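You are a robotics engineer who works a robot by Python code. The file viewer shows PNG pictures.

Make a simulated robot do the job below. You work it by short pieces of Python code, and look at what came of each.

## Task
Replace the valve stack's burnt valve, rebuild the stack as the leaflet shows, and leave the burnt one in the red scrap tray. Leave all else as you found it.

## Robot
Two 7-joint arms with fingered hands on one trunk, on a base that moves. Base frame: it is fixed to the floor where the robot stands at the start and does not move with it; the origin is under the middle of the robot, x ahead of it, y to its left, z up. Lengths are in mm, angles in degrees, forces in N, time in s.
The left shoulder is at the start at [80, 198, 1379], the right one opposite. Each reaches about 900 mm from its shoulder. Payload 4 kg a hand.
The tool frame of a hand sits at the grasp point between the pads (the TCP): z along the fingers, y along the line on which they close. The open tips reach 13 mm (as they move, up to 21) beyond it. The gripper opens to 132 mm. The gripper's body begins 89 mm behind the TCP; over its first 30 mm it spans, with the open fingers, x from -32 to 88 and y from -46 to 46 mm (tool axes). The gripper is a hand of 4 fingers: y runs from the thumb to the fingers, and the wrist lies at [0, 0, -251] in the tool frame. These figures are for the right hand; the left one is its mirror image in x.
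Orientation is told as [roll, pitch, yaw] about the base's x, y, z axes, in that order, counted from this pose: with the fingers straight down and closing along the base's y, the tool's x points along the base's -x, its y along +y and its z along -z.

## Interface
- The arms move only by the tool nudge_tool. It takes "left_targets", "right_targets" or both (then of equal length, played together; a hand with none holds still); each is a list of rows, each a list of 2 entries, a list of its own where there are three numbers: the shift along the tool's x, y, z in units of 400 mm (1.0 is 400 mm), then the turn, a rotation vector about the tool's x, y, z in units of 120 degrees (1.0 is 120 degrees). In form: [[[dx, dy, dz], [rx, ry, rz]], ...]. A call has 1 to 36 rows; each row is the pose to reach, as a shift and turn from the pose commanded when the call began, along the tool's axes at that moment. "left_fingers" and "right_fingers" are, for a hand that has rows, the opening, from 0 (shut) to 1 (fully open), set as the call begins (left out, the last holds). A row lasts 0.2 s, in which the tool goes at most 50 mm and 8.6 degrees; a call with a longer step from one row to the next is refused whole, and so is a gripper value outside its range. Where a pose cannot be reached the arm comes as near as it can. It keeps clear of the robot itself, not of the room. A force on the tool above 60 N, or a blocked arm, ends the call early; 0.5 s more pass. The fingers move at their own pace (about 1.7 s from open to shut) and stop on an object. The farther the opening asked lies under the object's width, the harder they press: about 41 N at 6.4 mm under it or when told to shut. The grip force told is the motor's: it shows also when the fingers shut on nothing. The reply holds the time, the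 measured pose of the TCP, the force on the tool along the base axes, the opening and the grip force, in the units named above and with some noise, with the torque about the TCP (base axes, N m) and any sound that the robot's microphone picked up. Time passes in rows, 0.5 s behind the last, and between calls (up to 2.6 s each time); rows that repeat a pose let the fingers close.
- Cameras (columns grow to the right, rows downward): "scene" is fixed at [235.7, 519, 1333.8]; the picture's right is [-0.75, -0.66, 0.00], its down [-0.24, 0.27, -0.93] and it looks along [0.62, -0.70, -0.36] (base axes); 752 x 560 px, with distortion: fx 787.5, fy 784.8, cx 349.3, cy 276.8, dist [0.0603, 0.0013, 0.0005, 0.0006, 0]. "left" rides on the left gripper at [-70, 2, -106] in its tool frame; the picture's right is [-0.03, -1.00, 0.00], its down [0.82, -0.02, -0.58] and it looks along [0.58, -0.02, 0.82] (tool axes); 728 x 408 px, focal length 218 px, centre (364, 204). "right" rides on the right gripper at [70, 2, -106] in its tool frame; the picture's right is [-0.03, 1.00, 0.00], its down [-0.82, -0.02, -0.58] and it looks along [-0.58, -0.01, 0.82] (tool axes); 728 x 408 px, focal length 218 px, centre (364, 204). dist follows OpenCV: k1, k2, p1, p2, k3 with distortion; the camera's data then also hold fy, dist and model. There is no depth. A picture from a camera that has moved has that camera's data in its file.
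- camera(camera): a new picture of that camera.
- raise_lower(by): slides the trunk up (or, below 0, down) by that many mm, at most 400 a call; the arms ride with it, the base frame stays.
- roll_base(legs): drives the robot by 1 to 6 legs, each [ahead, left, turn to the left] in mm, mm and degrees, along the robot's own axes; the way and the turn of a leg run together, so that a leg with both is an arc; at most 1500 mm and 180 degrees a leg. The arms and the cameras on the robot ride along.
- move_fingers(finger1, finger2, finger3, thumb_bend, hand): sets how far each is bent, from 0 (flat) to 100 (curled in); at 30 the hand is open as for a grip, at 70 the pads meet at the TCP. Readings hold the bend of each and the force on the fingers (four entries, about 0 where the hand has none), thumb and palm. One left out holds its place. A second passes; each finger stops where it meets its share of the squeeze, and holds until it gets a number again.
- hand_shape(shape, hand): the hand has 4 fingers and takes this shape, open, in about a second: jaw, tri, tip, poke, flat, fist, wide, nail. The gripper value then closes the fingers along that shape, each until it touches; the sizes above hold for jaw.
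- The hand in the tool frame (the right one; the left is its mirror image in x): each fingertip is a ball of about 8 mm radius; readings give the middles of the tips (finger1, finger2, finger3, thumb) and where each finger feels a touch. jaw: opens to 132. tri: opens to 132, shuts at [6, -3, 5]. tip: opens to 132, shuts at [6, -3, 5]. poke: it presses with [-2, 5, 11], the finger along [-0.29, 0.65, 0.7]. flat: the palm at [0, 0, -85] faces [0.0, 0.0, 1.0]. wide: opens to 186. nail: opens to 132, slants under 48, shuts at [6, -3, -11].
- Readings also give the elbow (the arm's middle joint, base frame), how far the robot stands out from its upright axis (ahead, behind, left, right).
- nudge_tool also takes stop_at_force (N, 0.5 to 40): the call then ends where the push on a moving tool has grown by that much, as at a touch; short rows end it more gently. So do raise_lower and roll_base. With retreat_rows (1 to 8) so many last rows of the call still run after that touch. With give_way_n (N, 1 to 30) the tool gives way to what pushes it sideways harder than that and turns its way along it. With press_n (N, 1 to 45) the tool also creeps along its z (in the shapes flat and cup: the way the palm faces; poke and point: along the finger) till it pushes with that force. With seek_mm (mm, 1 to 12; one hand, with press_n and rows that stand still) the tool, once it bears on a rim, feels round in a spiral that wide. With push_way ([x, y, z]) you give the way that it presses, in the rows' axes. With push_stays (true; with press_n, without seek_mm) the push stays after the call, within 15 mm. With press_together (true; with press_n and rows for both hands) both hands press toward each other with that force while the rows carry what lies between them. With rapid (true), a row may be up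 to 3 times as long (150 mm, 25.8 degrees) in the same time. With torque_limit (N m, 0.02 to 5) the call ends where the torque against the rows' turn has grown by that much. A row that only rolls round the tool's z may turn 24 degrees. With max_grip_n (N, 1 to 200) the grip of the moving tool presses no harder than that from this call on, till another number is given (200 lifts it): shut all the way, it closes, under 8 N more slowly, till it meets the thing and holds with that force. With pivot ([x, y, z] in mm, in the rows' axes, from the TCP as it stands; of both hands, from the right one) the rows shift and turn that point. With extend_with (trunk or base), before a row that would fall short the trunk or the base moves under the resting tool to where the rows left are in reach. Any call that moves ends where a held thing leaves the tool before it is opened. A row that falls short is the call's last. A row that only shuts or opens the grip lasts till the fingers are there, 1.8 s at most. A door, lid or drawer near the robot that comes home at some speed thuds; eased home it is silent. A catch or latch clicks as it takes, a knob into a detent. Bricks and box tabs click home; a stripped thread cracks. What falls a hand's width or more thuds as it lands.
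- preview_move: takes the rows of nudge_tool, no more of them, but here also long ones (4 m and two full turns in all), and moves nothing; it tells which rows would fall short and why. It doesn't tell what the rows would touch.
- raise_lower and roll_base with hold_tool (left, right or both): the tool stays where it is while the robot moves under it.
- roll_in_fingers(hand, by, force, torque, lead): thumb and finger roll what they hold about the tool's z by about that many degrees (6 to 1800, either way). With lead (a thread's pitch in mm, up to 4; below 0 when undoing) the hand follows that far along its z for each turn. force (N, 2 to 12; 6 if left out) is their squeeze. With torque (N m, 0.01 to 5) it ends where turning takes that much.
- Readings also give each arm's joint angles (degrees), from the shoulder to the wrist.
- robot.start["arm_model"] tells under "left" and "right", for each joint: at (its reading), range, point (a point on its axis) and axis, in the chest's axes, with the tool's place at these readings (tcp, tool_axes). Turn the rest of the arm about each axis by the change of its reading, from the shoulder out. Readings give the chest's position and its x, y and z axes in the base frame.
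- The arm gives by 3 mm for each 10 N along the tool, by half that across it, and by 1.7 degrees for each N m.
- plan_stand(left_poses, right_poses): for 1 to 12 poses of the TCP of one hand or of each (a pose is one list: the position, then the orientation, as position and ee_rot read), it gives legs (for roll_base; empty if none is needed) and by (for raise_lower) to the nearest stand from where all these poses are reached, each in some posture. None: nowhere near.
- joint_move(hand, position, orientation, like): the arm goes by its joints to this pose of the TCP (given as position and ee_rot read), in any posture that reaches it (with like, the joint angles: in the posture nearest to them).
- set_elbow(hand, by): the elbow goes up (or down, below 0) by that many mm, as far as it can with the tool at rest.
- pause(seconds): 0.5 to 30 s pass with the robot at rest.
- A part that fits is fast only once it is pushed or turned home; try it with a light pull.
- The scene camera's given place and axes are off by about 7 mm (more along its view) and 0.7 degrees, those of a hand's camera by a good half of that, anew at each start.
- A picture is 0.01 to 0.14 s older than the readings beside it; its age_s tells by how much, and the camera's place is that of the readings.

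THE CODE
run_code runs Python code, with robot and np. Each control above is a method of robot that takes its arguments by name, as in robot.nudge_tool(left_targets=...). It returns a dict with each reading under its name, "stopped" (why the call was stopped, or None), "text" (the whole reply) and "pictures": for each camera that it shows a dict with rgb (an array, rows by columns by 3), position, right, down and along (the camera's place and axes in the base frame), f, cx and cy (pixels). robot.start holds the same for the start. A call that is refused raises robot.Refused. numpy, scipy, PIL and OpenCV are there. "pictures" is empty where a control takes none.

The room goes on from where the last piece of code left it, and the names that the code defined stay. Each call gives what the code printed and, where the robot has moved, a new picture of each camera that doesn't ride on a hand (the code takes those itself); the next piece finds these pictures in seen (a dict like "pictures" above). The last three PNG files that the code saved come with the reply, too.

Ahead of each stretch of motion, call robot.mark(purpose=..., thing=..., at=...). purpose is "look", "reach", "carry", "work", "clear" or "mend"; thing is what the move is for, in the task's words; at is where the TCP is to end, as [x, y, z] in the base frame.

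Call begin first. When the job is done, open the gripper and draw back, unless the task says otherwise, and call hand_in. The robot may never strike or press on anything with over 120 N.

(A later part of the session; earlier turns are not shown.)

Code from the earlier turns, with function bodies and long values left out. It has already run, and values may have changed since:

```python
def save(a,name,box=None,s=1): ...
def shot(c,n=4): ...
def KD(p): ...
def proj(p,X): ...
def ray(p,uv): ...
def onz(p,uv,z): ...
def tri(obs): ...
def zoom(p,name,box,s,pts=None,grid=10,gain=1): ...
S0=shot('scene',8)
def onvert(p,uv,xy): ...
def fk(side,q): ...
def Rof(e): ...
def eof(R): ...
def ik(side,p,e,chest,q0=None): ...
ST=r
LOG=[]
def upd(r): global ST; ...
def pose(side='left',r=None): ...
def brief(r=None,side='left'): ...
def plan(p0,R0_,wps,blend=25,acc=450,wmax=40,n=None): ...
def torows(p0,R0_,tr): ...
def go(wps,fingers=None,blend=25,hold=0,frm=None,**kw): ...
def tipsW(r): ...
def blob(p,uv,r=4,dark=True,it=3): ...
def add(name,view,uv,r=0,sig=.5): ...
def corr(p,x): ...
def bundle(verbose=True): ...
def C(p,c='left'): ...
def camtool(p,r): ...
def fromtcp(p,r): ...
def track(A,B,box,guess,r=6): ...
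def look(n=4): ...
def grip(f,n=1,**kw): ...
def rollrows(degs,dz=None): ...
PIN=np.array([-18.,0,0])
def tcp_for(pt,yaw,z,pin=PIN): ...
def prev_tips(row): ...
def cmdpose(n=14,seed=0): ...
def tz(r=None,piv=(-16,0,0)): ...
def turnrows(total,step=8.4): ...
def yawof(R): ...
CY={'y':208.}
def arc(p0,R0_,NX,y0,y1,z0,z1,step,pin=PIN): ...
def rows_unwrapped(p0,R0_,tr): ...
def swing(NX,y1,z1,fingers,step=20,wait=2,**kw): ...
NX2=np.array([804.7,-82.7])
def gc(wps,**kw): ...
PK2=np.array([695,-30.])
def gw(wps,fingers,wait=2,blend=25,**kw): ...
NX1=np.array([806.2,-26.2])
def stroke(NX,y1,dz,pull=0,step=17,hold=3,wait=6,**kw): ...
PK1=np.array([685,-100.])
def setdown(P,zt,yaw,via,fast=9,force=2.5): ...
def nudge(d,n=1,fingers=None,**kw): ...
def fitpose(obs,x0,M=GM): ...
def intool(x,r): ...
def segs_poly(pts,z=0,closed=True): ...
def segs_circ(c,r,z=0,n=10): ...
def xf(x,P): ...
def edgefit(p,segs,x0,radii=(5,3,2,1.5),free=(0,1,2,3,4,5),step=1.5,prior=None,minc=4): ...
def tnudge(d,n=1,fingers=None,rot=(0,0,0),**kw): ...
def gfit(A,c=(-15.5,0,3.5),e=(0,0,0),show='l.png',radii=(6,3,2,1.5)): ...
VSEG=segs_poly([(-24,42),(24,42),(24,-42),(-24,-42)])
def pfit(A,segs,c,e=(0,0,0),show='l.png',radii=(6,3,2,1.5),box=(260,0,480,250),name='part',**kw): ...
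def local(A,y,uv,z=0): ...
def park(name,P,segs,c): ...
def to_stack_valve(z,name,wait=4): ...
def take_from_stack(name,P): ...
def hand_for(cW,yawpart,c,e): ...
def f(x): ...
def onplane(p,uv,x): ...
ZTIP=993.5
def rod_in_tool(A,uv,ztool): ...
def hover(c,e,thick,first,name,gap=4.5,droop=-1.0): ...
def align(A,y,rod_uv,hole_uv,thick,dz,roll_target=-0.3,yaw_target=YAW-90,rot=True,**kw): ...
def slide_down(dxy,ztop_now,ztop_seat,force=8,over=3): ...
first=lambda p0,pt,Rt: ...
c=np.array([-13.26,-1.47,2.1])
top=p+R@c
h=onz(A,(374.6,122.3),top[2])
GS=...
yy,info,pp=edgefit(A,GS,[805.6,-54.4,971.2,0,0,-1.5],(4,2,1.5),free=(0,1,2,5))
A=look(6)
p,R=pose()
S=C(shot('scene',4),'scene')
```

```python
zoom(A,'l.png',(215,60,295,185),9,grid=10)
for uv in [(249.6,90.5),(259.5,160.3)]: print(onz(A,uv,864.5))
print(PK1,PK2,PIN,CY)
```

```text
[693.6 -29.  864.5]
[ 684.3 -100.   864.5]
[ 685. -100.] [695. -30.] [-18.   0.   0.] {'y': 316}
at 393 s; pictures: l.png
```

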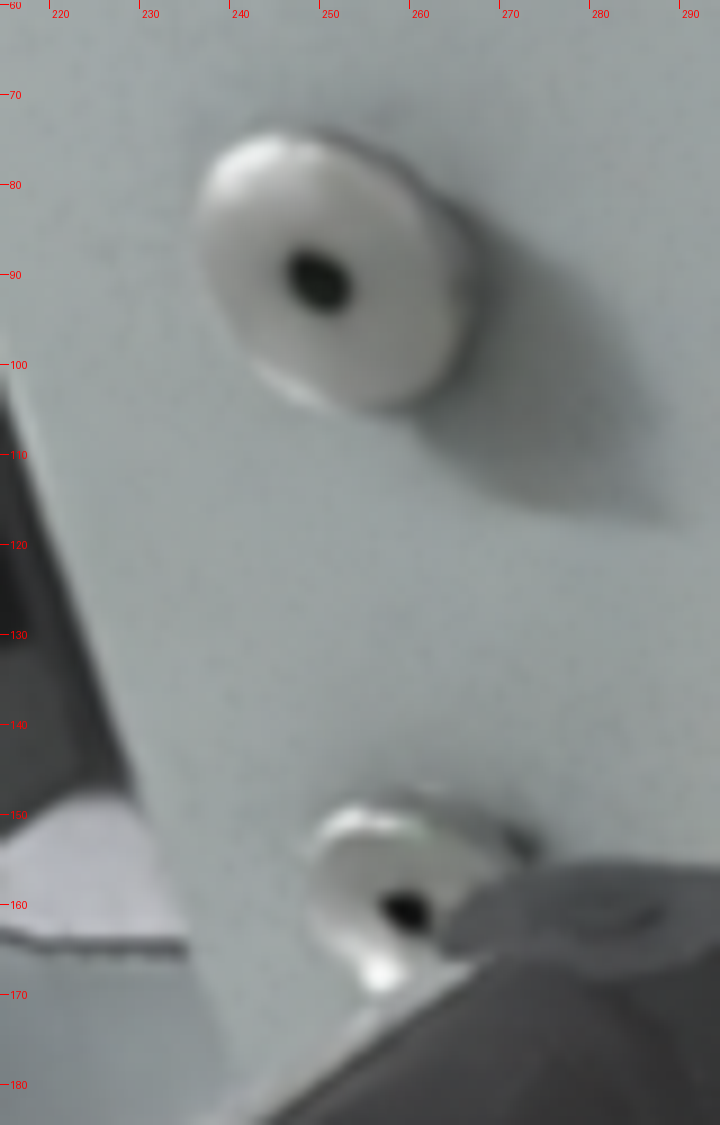

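```python
robot.mark(purpose='clear',thing='end plate',at=ST['left_position'])
grip(62/132,1)
NA=np.array([684.6,-100.0])
tg=tcp_for(NA,180,900)
robot.mark(purpose='reach',thing='first nut',at=tg.tolist())
p0,R0_,_=cmdpose(8)
wps=[([p0[0],p0[1],1019],[0,0,94],140),([tg[0],tg[1],1005],[0,0,172],200),(tg,[0,0,180],170)]
tr=plan(p0,R0_,wps,[15,30],wmax=42)
print(len(tr));print(np.array([np.r_[p,yawof(R)] for p,R in tr]).round(0).tolist())
t=robot.preview_move(left_targets=torows(p0,R0_,tr))['text'];print(t.split('\n')[0])
assert 'fall short' not in t
upd(robot.nudge_tool(left_targets=torows(p0,R0_,tr)));brief()
upd(robot.hand_shape(shape='tip',hand='left'));brief();print(ST['left_fingertips'])
A=look(6);print(proj(A,np.array([[*NA,864.5]])))
zoom(A,'l.png',(300,80,440,190),8,grid=10)
for r in LOG:
    if r['t'] in (116.6,118.2,180.4,109.9): print(r['t'],r['left_fingertips'],r.get('left_touch'))
```

```text
t 394.1 p [804.9, -66.6, 984.2] e [0.1, -0.5, 89.0] F [-0.1, -0.5, -0.4] T [0.01, 0.0, 0.01] w 63.1 g 0.0 ff [0.1, 0.0, 0.0, 0.0, 0.1, 0.1] stop None
   >> left joints allow a turn about the tool's z of: [140.0, -230.0]
[[-17.9, 41.4, 4.7], [17.6, 38.8, 4.8], [17.7, -38.8, 4.4], [-18.5, -38.8, 4.8]]
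16
[[805.0, -68.0, 995.0, 90.0], [802.0, -69.0, 1013.0, 94.0], [796.0, -71.0, 1017.0, 101.0], [785.0, -74.0, 1016.0, 109.0], [774.0, -78.0, 1015.0, 117.0], [764.0, -81.0, 1013.0, 125.0], [753.0, -84.0, 1012.0, 134.0], [742.0, -88.0, 1010.0, 142.0], [731.0, -91.0, 1009.0, 150.0], [721.0, -94.0, 1006.0, 159.0], [713.0, -97.0, 1002.0, 167.0], [707.0, -99.0, 995.0, 172.0], [703.0, -100.0, 971.0, 175.0], [703.0, -100.0, 938.0, 177.0], [703.0, -100.0, 910.0, 179.0], [703.0, -100.0, 900.0, 180.0]]
every row is in reach
t 397.9 p [701.5, -97.7, 901.7] e [0.1, -0.1, 179.9] F [-0.9, 0.5, 0.7] T [-0.02, -0.03, 0.01] w 62.2 g 0.0 ff [0.0, 0.0, 0.0, 0.0, 0.0, 0.0] stop None
   >> left joints allow a turn about the tool's z of: [250.0, -110.0]
t 398.9 p [702.8, -98.7, 902.3] e [0.1, -0.1, 179.9] F [-0.1, -0.4, -0.3] T [0.0, 0.03, -0.03] w 126.6 g 0.1 ff [0.1, 0.0, 0.1, 0.0, 0.0, 0.0] stop None
[[-19.0, 73.3, 4.8], [18.4, 73.4, 4.8], [18.4, -73.8, 4.6], [-18.7, -74.1, 6.2]]
[[366.7 143.3]]
109.9 [[-18.5, 18.0, 4.2], [17.4, 4.2, 4.2], [17.9, -4.4, 4.5], [-18.8, -15.5, 3.4]] [[-19.6, 12.6, 4.4], None, None, [-18.0, -12.1, 4.2]]
116.6 [[-17.8, 23.8, 4.5], [18.2, 24.4, 4.8], [17.8, -24.6, 5.7], [-19.2, -24.0, 5.0]] None
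118.2 [[-17.8, 17.4, 4.2], [18.2, 5.9, 5.2], [18.5, -3.8, 5.3], [-19.2, -18.7, 4.7]] [[-18.5, 12.3, 4.3], None, None, [-18.9, -14.5, 5.0]]
180.4 [[-18.3, 17.9, 3.7], [18.9, 4.1, 4.1], [17.5, -4.7, 4.1], [-17.5, -16.6, 4.1]] [[-18.1, 12.9, 4.1], None, None, [-18.6, -12.3, 4.7]]
at 399 s; pictures: scene, l.png
```

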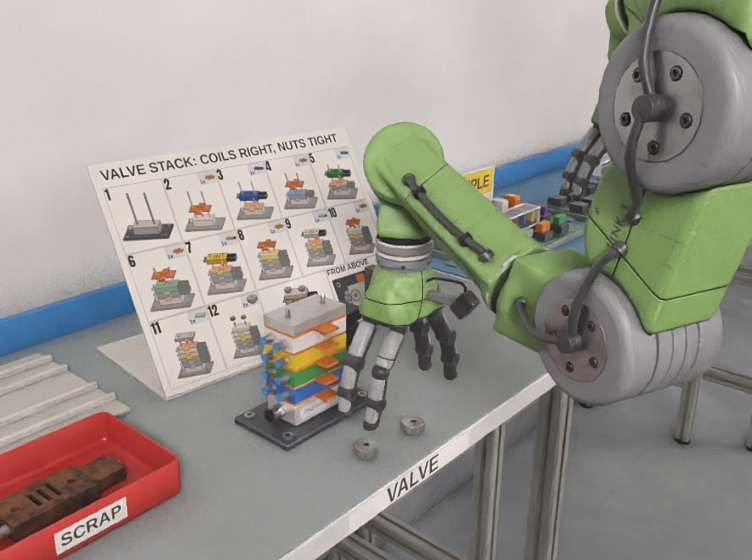

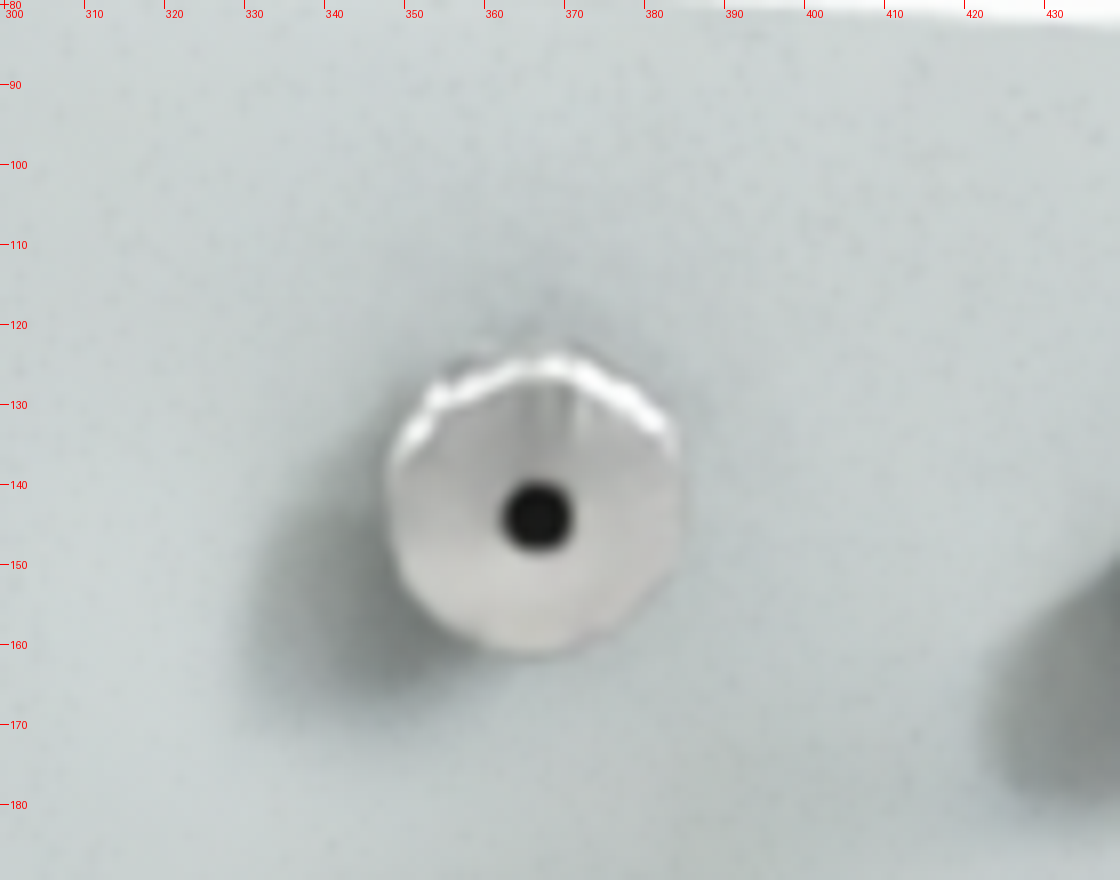

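```python
q=onz(A,blob(A,(366.5,144),6),864.5);print(q)
NA=(NA+q[:2])/2
tg=tcp_for(NA,180,866.0)
gw([(tg,[0,0,180],36)],36/132,wait=2)
A=look(6);print(ST['left_fingertips'])
zoom(A,'l.png',(310,120,430,220),9,grid=10)
p,R=pose();print(proj(A,np.array([p+R@np.array([-18,0,z]) for z in (0,1,2,3)])))
```

```text
[ 685.1 -100.   864.5]
t 402.2 p [702.6, -98.7, 868.0] e [0.1, -0.1, 179.9] F [0.0, 1.1, -0.9] T [0.03, -0.02, 0.0] w 35.6 g 0.1 ff [0.1, 0.1, 0.0, 0.0, 0.0, 0.1] stop None
   >> left joints allow a turn about the tool's z of: [240.0, -100.0]
[[-18.2, 25.1, 5.2], [17.5, 25.8, 4.5], [17.7, -26.9, 4.7], [-18.0, -26.5, 4.8]]
[[369.4 167.9]
 [369.3 167.1]
 [369.3 166.3]
 [369.3 165.5]]
at 402 s; pictures: scene, l.png
```

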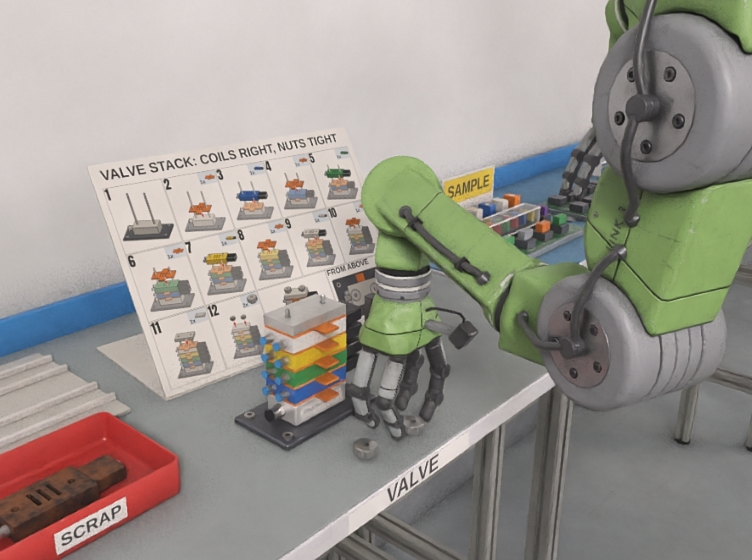

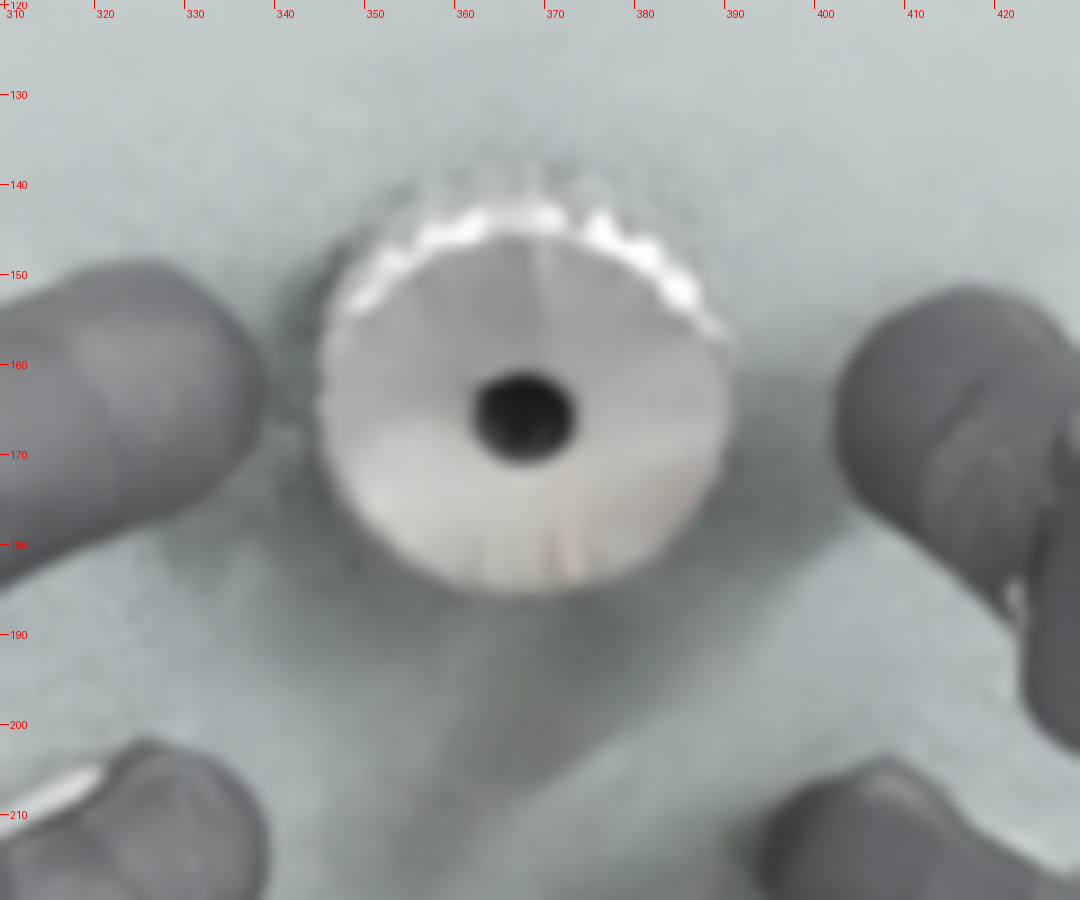

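```python
tnudge([0,0.6,2.2],8,fingers=0,max_grip_n=24)
if ST['left_finger_force']<20: grip(0,1,max_grip_n=24)
A=look(8);print(ST['left_touch'])
zoom(A,'l.png',(310,120,430,220),9,grid=10)
uv=blob(A,(368,167),7.5);print(uv)
p,R=pose();print(proj(A,np.array([p+R@np.array([-18,0,z]) for z in (0,1,2,3)])))
for z in (0,1,2):
    o=R.T@(A['position']-p);d=R.T@ray(A,uv);print(o+d*(z-o[2])/d[2])
```

```text
t 404.1 p [703.4, -101.1, 865.6] e [0.1, -0.1, 179.9] F [0.3, -0.6, 0.4] T [-0.01, -0.01, 0.01] w 15.6 g 23.8 ff [22.2, 0.0, 0.1, 0.1, 22.1, 0.0] stop None
   >> left joints allow a turn about the tool's z of: [240.0, -100.0]
[[-17.8, 16.8, 4.0], [17.6, 4.9, 2.8], [18.1, -4.2, 3.3], [-17.9, -16.4, 3.4]] [[-18.0, 13.0, 4.1], None, None, [-17.8, -13.1, 3.6]]
[[-18.0, 13.0, 4.1], None, None, [-17.8, -13.1, 3.6]]
(np.float64(369.87), np.float64(168.99))
[[369.4 167.9]
 [369.3 167.1]
 [369.3 166.3]
 [369.3 165.5]]
[-17.3  -0.3   0. ]
[-16.9  -0.3   1. ]
[-16.4  -0.4   2. ]
at 404 s; pictures: scene, l.png
```

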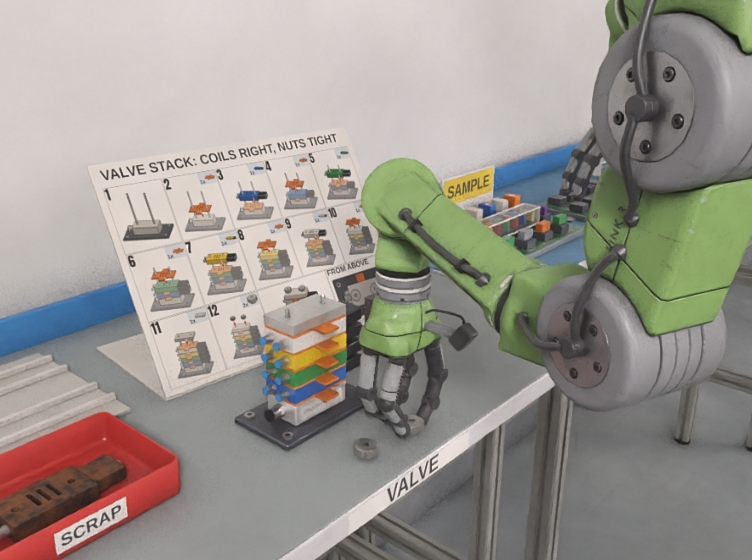

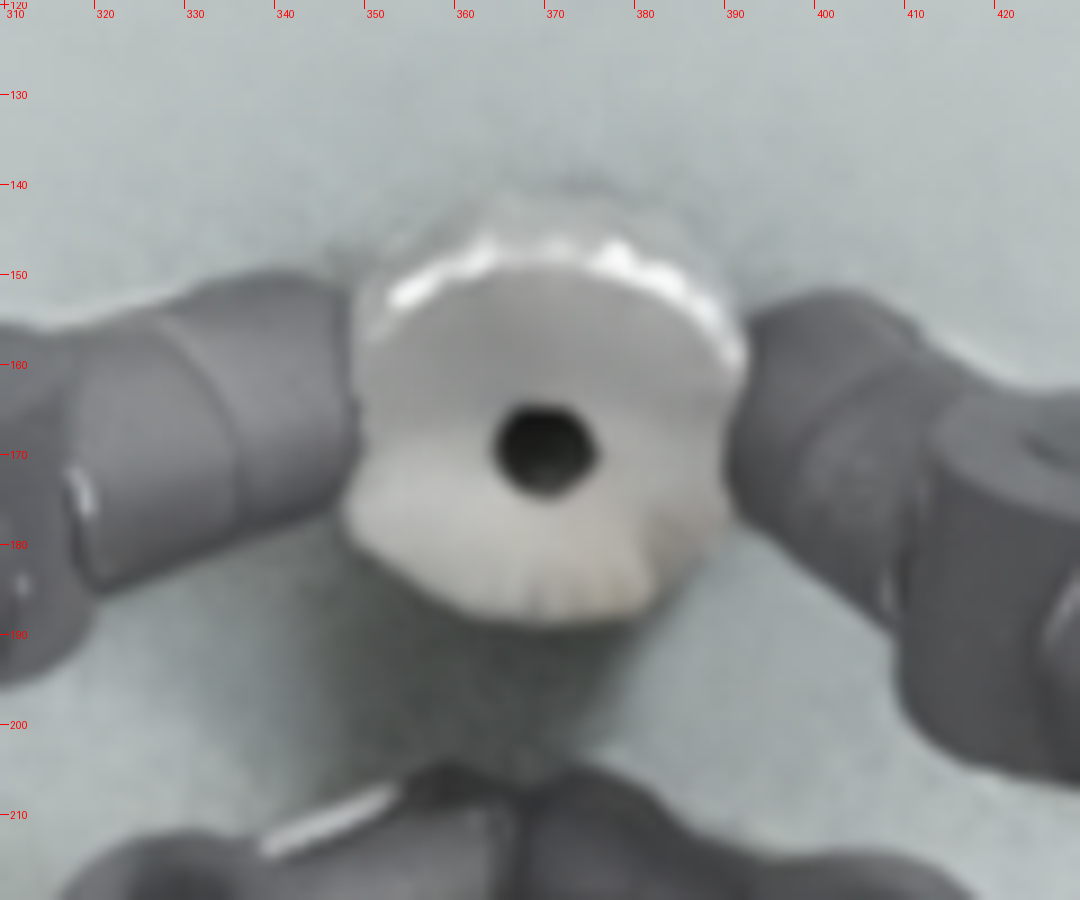

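```python
pin=np.array([-17.1,-0.3,0.])
tg=tcp_for(NX1,315,1012,pin)
robot.mark(purpose='carry',thing='first nut',at=tg.tolist())
p0,R0_,_=cmdpose(8)
wps=[(p0+[0,0,20],[0,0,186],80),([722,-72,1024],[0,0,245],200),(tg+[0,0,11],[0,0,311],180),(tg,[0,0,315],50)]
tr=plan(p0,R0_,wps,[10,30,6],wmax=42)
print(len(tr));print(np.array([np.r_[p,yawof(R)%360] for p,R in tr]).round(0).tolist())
rows=rows_unwrapped(p0,R0_,tr)
t=robot.preview_move(left_targets=rows)['text'];print(t.split('\n')[0])
assert 'fall short' not in t
upd(robot.nudge_tool(left_targets=rows));brief();CY['y']=315
A=look(8);print(cmdpose(8)[0])
pp=proj(A,np.array([[*NX1,ZTIP],[*NX2,ZTIP]]));print(pp,blob(A,(370,169),7.5))
y,info,p2=edgefit(A,VSEG,[806,-54.4,983.3,0,0,-1.5],(5,3,1.5),free=(0,1,5));print(y,info)
zoom(A,'l.png',(250,40,500,260),4.5,np.r_[pp,p2],grid=10)
S=C(shot('scene',6),'scene');zoom(S,'s.png',(250,260,350,360),9,grid=10)
```

```text
18
[[702.0, -101.0, 874.0, 183.0], [703.0, -99.0, 890.0, 189.0], [706.0, -95.0, 910.0, 197.0], [709.0, -91.0, 930.0, 205.0], [712.0, -87.0, 950.0, 214.0], [714.0, -83.0, 970.0, 222.0], [717.0, -79.0, 989.0, 230.0], [721.0, -74.0, 1007.0, 239.0], [728.0, -68.0, 1018.0, 246.0], [734.0, -63.0, 1022.0, 255.0], [742.0, -56.0, 1024.0, 263.0], [751.0, -49.0, 1024.0, 271.0], [760.0, -42.0, 1023.0, 280.0], [769.0, -34.0, 1023.0, 288.0], [778.0, -27.0, 1023.0, 296.0], [787.0, -20.0, 1023.0, 304.0], [794.0, -14.0, 1020.0, 312.0], [794.0, -14.0, 1012.0, 315.0]]
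every row is in reach
t 408.8 p [794.9, -13.7, 1011.4] e [0.4, 0.0, -45.2] F [0.2, -0.9, -0.9] T [0.02, 0.02, 0.04] w 15.5 g 23.9 ff [22.1, 0.0, 0.1, 0.0, 22.1, 0.0] stop None
   >> left joints allow a turn about the tool's z of: [360.0, -10.0]
[ 794.3  -14.1 1012.1]
[[370.3 156.8]
 [453.4  87.7]] (np.float64(370.02), np.float64(169.48))
[806.  -53.6 983.3   0.    0.   -2. ] {'n': 98, 'N': 168, 'med': 0.2722352556899452}
at 409 s; pictures: scene, l.png, s.png
```

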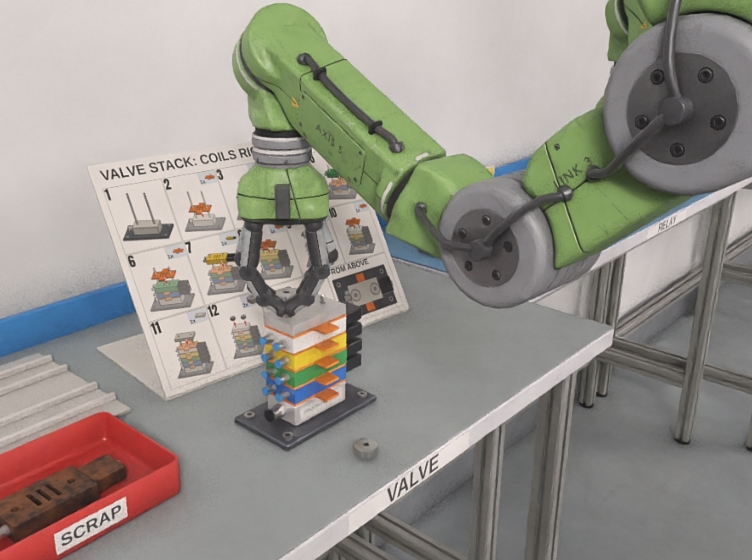

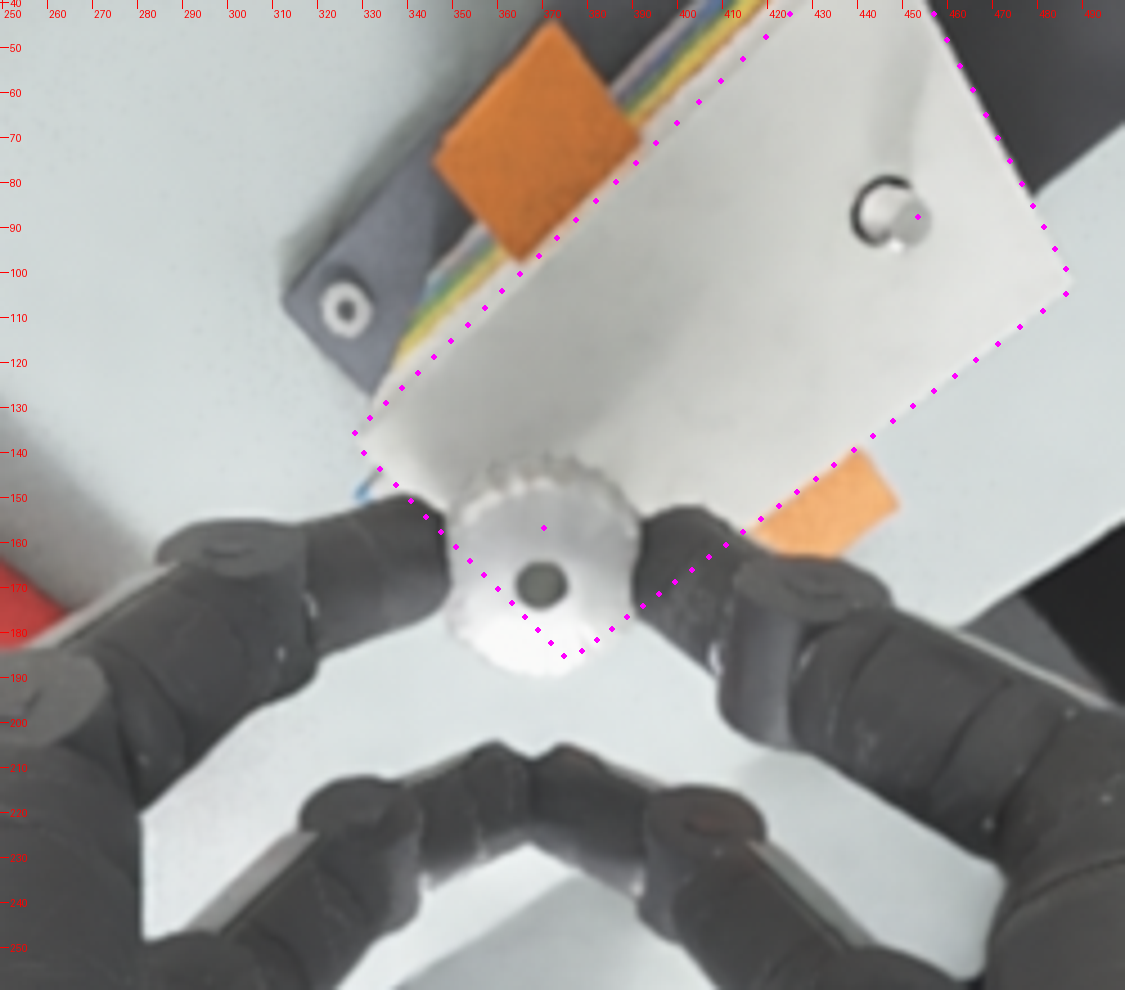

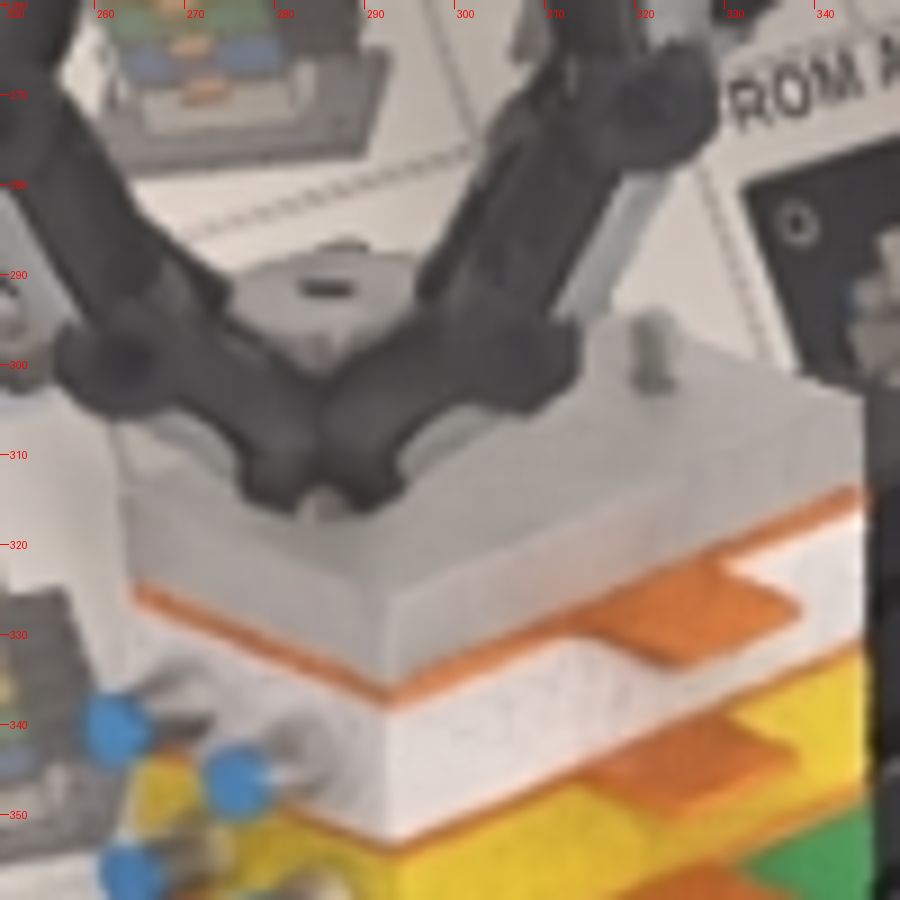

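```python
robot.mark(purpose='carry',thing='first nut',at=[794.3,-13.7,1002])
p0,R0_=pose()
go([(p0+[0,.4,-2],None,9),(p0+[0,.4,-13],None,7)],blend=.4,stop_at_force=3.5)
A=look(8);print(cmdpose(8)[0],blob(A,(370,169),7.5),ST['left_touch'])
zoom(A,'l.png',(310,120,430,220),9,grid=10)
S=C(shot('scene',6),'scene');zoom(S,'s.png',(250,260,350,360),9,grid=10)
```

```text
t 410.9 p [794.4, -13.9, 999.8] e [-0.1, 0.0, -45.2] F [-1.0, 1.5, 1.4] T [-0.02, 0.02, 0.01] w 14.7 g 24.0 ff [22.4, 0.0, 0.0, 0.1, 22.3, 0.0] stop None
   >> left joints allow a turn about the tool's z of: [360.0, -10.0]
[794.3 -13.9 999.2] (np.float64(371.26), np.float64(170.0)) [[-17.7, 11.4, 4.0], None, None, [-18.3, -12.5, 4.8]]
at 411 s; pictures: scene, l.png, s.png
```

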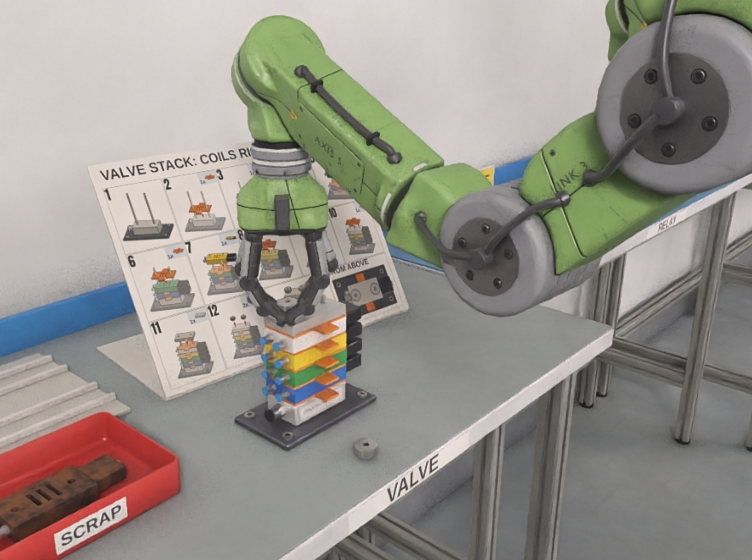

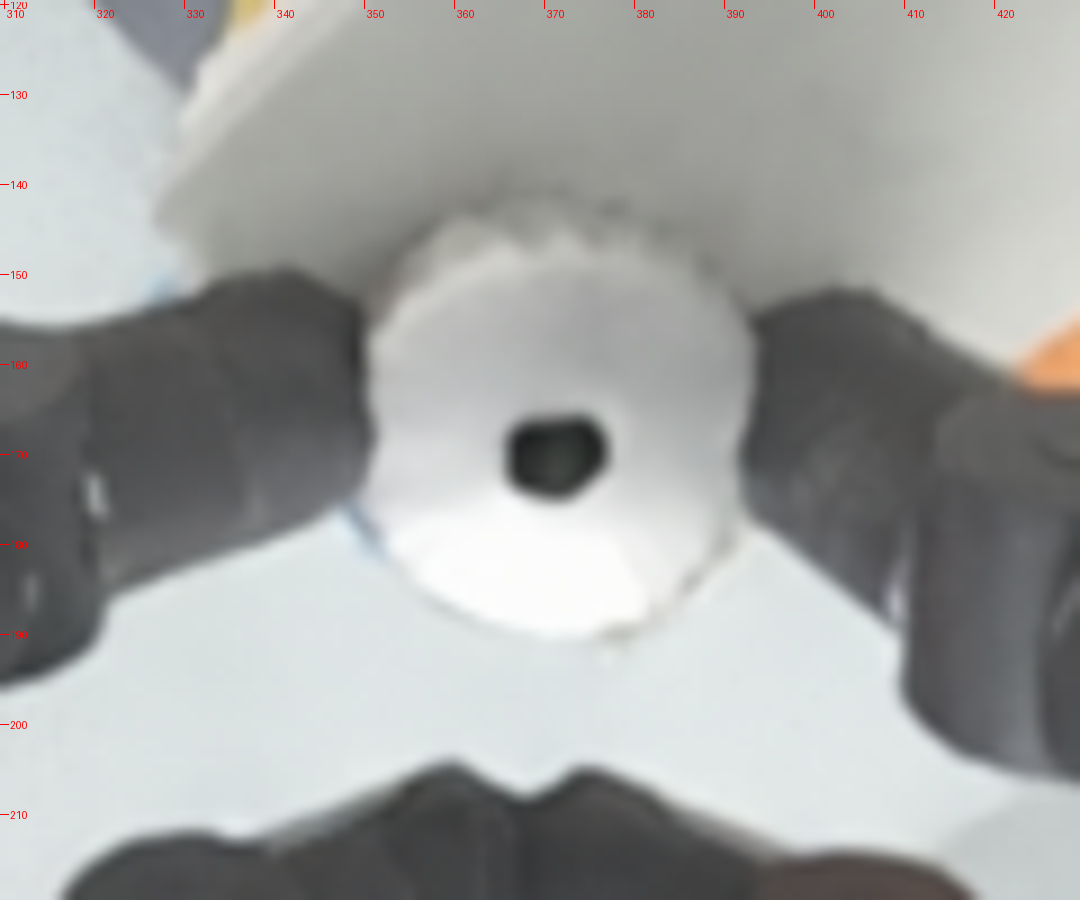

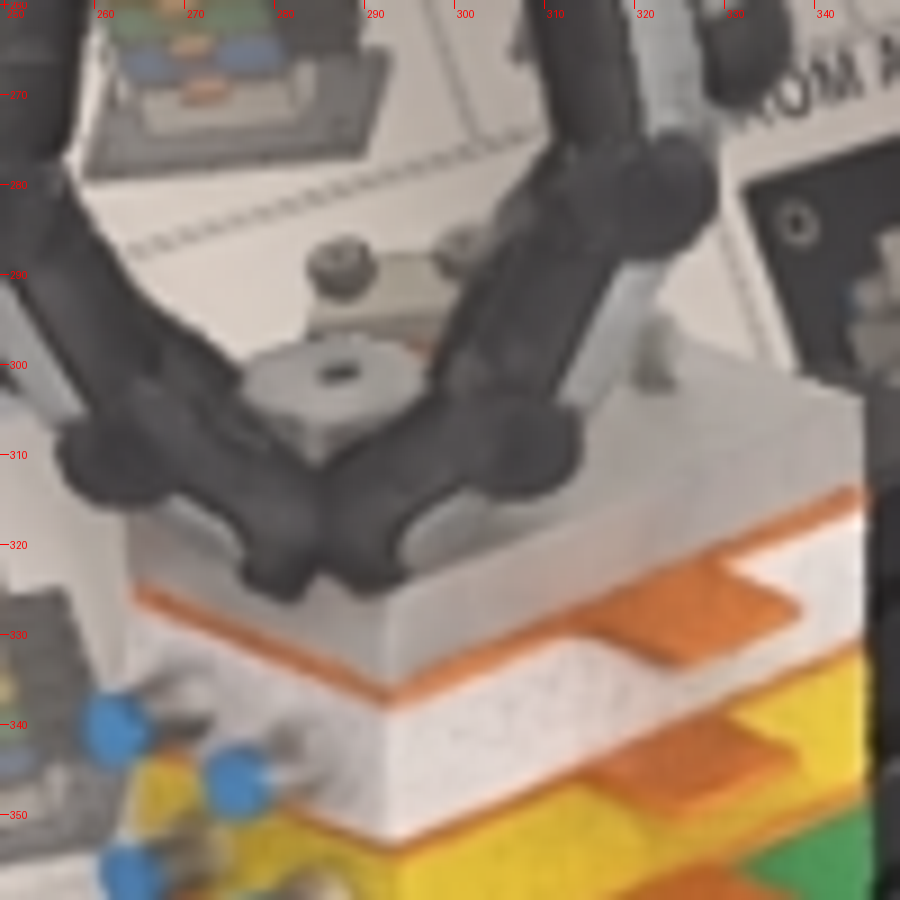

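```python
zoom(S0,'s0.png',(250,260,350,360),9,grid=10)
print(S0['rgb'].shape)
for P_ in (S0,S):
    print(blob(P_,(287.2,302),3.2))
Sx=C(S0,'scene') if 'raw' not in S0 else S0
print(proj(S,np.array([[*NX1,z] for z in (997.3,1000,1003)]+[[*NX2,997.3]])))
```

```text
(560, 752, 3)
(np.float64(286.9), np.float64(304.39))
(np.float64(287.44), np.float64(300.95))
[[286.4 304.6]
 [286.3 302.3]
 [286.3 299.8]
 [322.7 290.5]]
at 411 s; pictures: s0.png
```

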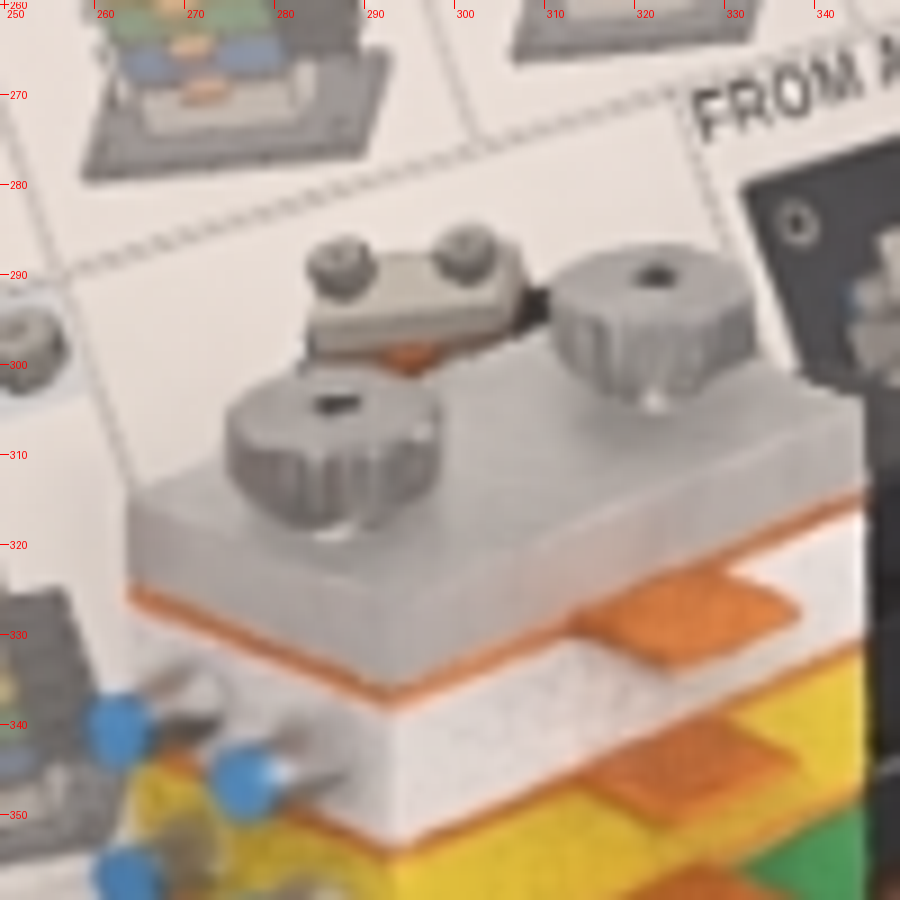

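```python
def screw(NX,y1,dz,pin=PIN,step=17,wait=6,**kw):
    p0,R0_,_=cmdpose(8)
    y0=yawof(R0_);y0+=360*round((CY['y']-y0)/360)
    tr=[(p0,R0_)]*wait+arc(p0,R0_,NX,y0,y1,p0[2],p0[2]+dz,step,pin)
    assert len(tr)<=36,len(tr)
    r=upd(robot.nudge_tool(left_targets=rows_unwrapped(p0,R0_,tr),left_fingers=0,rapid=step>8.5,**kw));brief(r)
    pc,Rc,_=cmdpose(8);yc=yawof(Rc)
    if r['stopped']:
        import re;k=int(re.search(r'row (\d+)',r['stopped']).group(1))
        ys=np.unwrap([yawof(R) for p,R in tr],period=360);ys+=360*round((y0-ys[0])/360);ye=ys[min(k,len(ys))-1]
    else: ye=y1
    CY['y']=yc+360*round((ye-yc)/360)
    print('rows',len(tr),'yaw',round(y0,1),'->',round(CY['y'],1),'cmd z',round(pc[2],1),'tz',round(tz(piv=PIN),3),r.get('left_touch'));return r
def nuth(uv,ref,name='s.png',n=10):
    global S
    S=C(shot('scene',n),'scene');zoom(S,name,(250,260,350,360),9,grid=10)
    b=blob(S,uv,3.2);b0=blob(S0,ref,3.2);print('hole',b,'orig',b0,'above by',round((b0[1]-b[1])/.85,2),'mm')
robot.mark(purpose='work',thing='first nut',at=tcp_for(NX1,-31,998.3,pin).tolist())
screw(NX1+[0,.3],-31,-1.0,pin=np.array([-17.1,-.5,0]),step=13,wait=0,torque_limit=0.25)
nuth((287.2,302),(287,304.4))
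A=look(6);zoom(A,'l.png',(310,120,430,220),9,grid=10);print(blob(A,(370,169),7.5))
```

```text
t 416.9 p [790.5, -16.2, 998.4] e [-0.1, 0.0, -31.5] F [-3.7, 1.1, 3.5] T [-0.06, -0.02, 0.0] w 14.5 g 24.2 ff [22.9, 0.1, 0.0, 0.0, 24.1, 0.1] stop None
   >> left joints allow a turn about the tool's z of: [10.0, -360.0]
rows 28 yaw 315.0 -> -31.0 cmd z 998.3 tz 0.018 [[-18.4, 10.7, 3.9], None, None, [-18.1, -13.9, 4.8]]
hole (np.float64(286.83), np.float64(302.19)) orig (np.float64(286.9), np.float64(304.39)) above by 2.59 mm
(np.float64(371.21), np.float64(171.49))
at 417 s; pictures: scene, s.png, l.png
```

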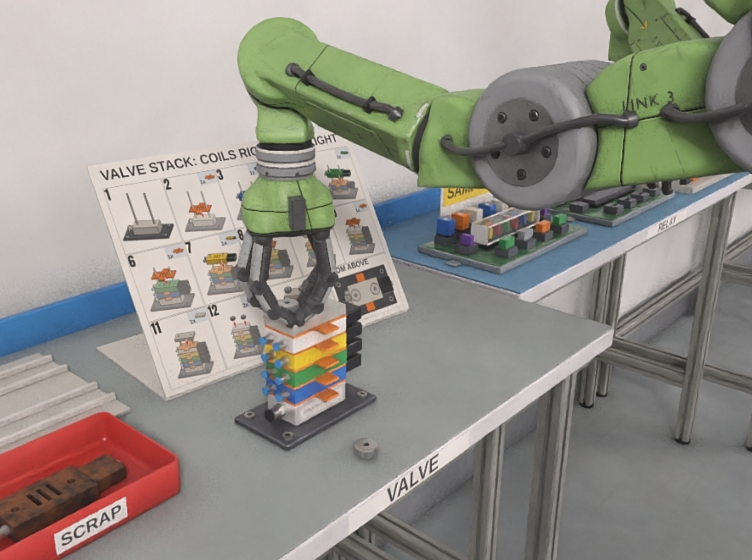

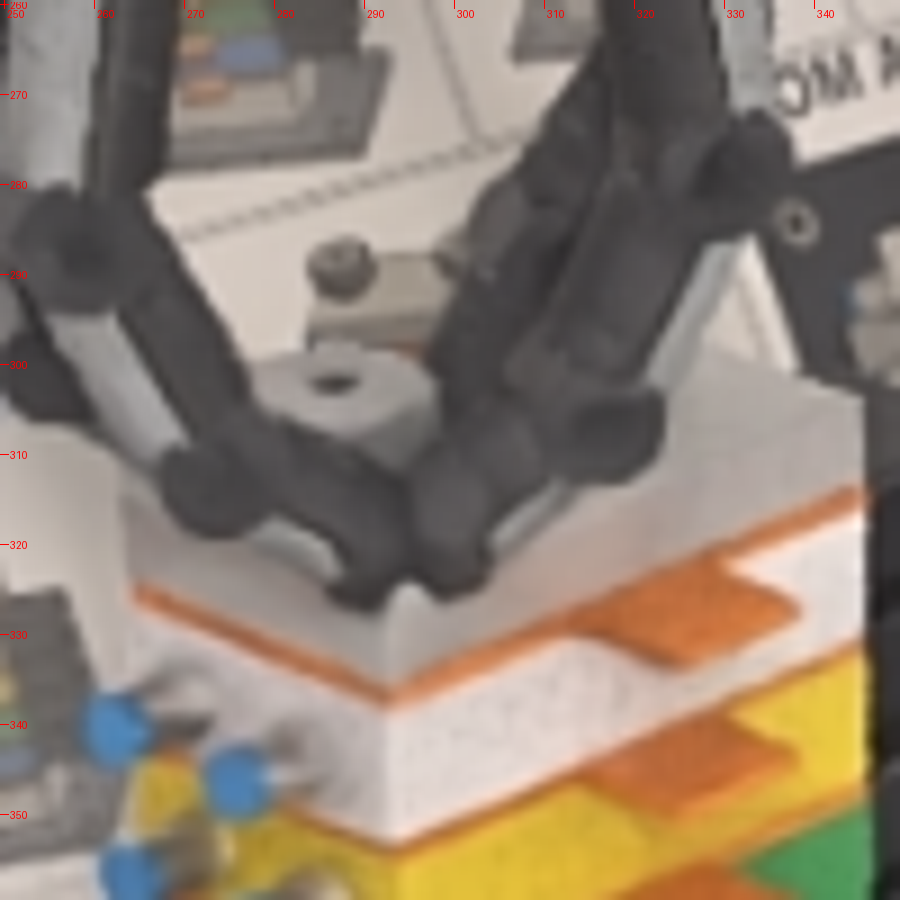

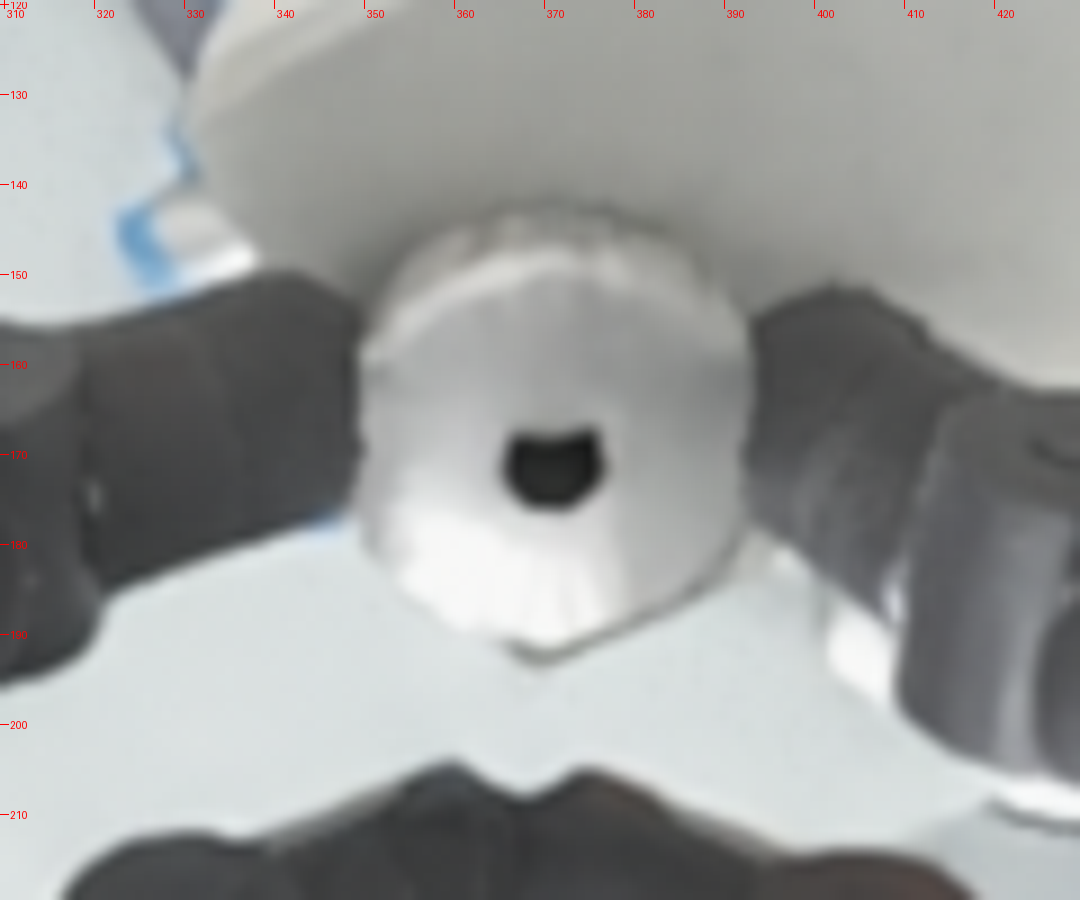

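```python
swing(NX1,315,998.8,30/132)
screw(NX1,-31,-0.9,step=15,wait=6,torque_limit=0.18,max_grip_n=24)
nuth((287,303),(287,304.4))
```

```text
t 423.9 p [793.6, -12.7, 998.7] e [0.0, 0.1, -45.3] F [0.2, 0.4, -1.0] T [-0.01, 0.0, 0.01] w 30.7 g 0.0 ff [0.1, 0.1, 0.1, 0.0, 0.0, 0.0] stop None
   >> left joints allow a turn about the tool's z of: [360.0, -10.0]
t 430.8 p [790.4, -17.3, 996.9] e [-0.1, 0.3, -31.2] F [-2.8, 1.3, 0.7] T [0.02, 0.03, 0.01] w 13.5 g 23.6 ff [20.6, 0.1, 0.0, 0.0, 22.0, 0.1] stop None
   >> left joints allow a turn about the tool's z of: [10.0, -360.0]
rows 31 yaw 314.9 -> -30.9 cmd z 998.0 tz 0.016 [[-17.9, 13.2, 4.0], None, None, [-19.1, -12.4, 4.2]]
hole (np.float64(286.7), np.float64(302.98)) orig (np.float64(286.9), np.float64(304.39)) above by 1.66 mm
at 431 s; pictures: scene, s.png
```

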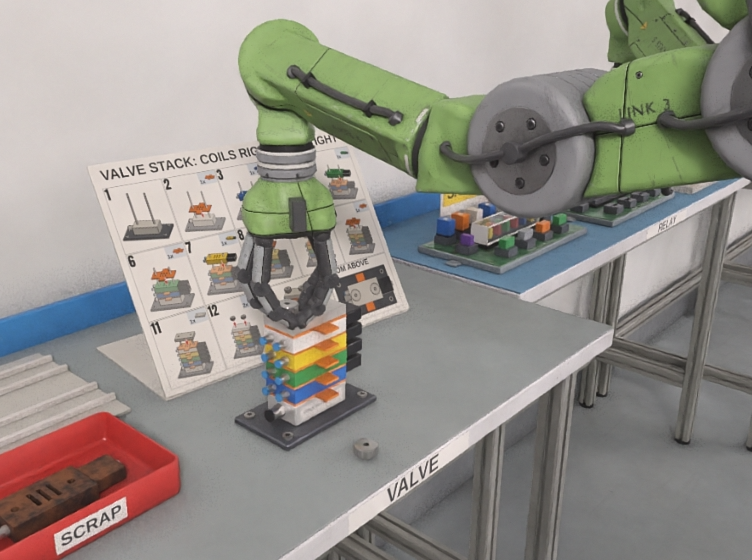

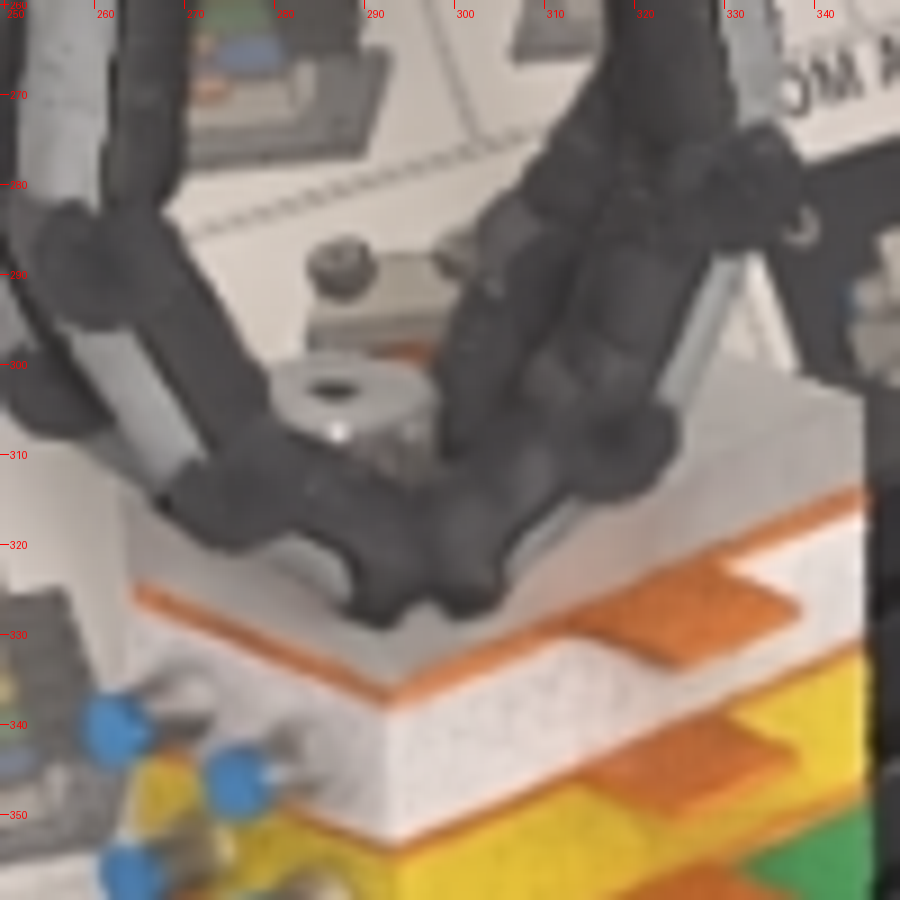

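```python
swing(NX1,315,998.8,30/132)
screw(NX1,-31,-0.9,step=15,wait=6,torque_limit=0.18,max_grip_n=24)
nuth((287,303.6),(287,304.4))
```

```text
t 436.2 p [792.5, -12.8, 999.2] e [0.1, 0.1, -44.9] F [-0.5, 0.0, 0.2] T [0.0, 0.02, -0.04] w 30.7 g 0.1 ff [0.0, 0.0, 0.1, 0.0, 0.1, 0.0] stop None
   >> left joints allow a turn about the tool's z of: [360.0, -10.0]
t 443.2 p [790.4, -17.2, 998.3] e [0.2, 0.1, -31.2] F [-1.9, 1.6, 0.0] T [0.03, 0.04, 0.03] w 14.3 g 24.0 ff [22.5, 0.0, 0.0, 0.0, 22.5, 0.1] stop None
   >> left joints allow a turn about the tool's z of: [10.0, -360.0]
rows 31 yaw 315.0 -> -31.1 cmd z 997.4 tz 0.023 [[-19.9, 13.3, 3.6], None, None, [-17.6, -11.4, 3.8]]
hole (np.float64(286.94), np.float64(303.64)) orig (np.float64(286.9), np.float64(304.39)) above by 0.88 mm
at 443 s; pictures: scene, s.png
```

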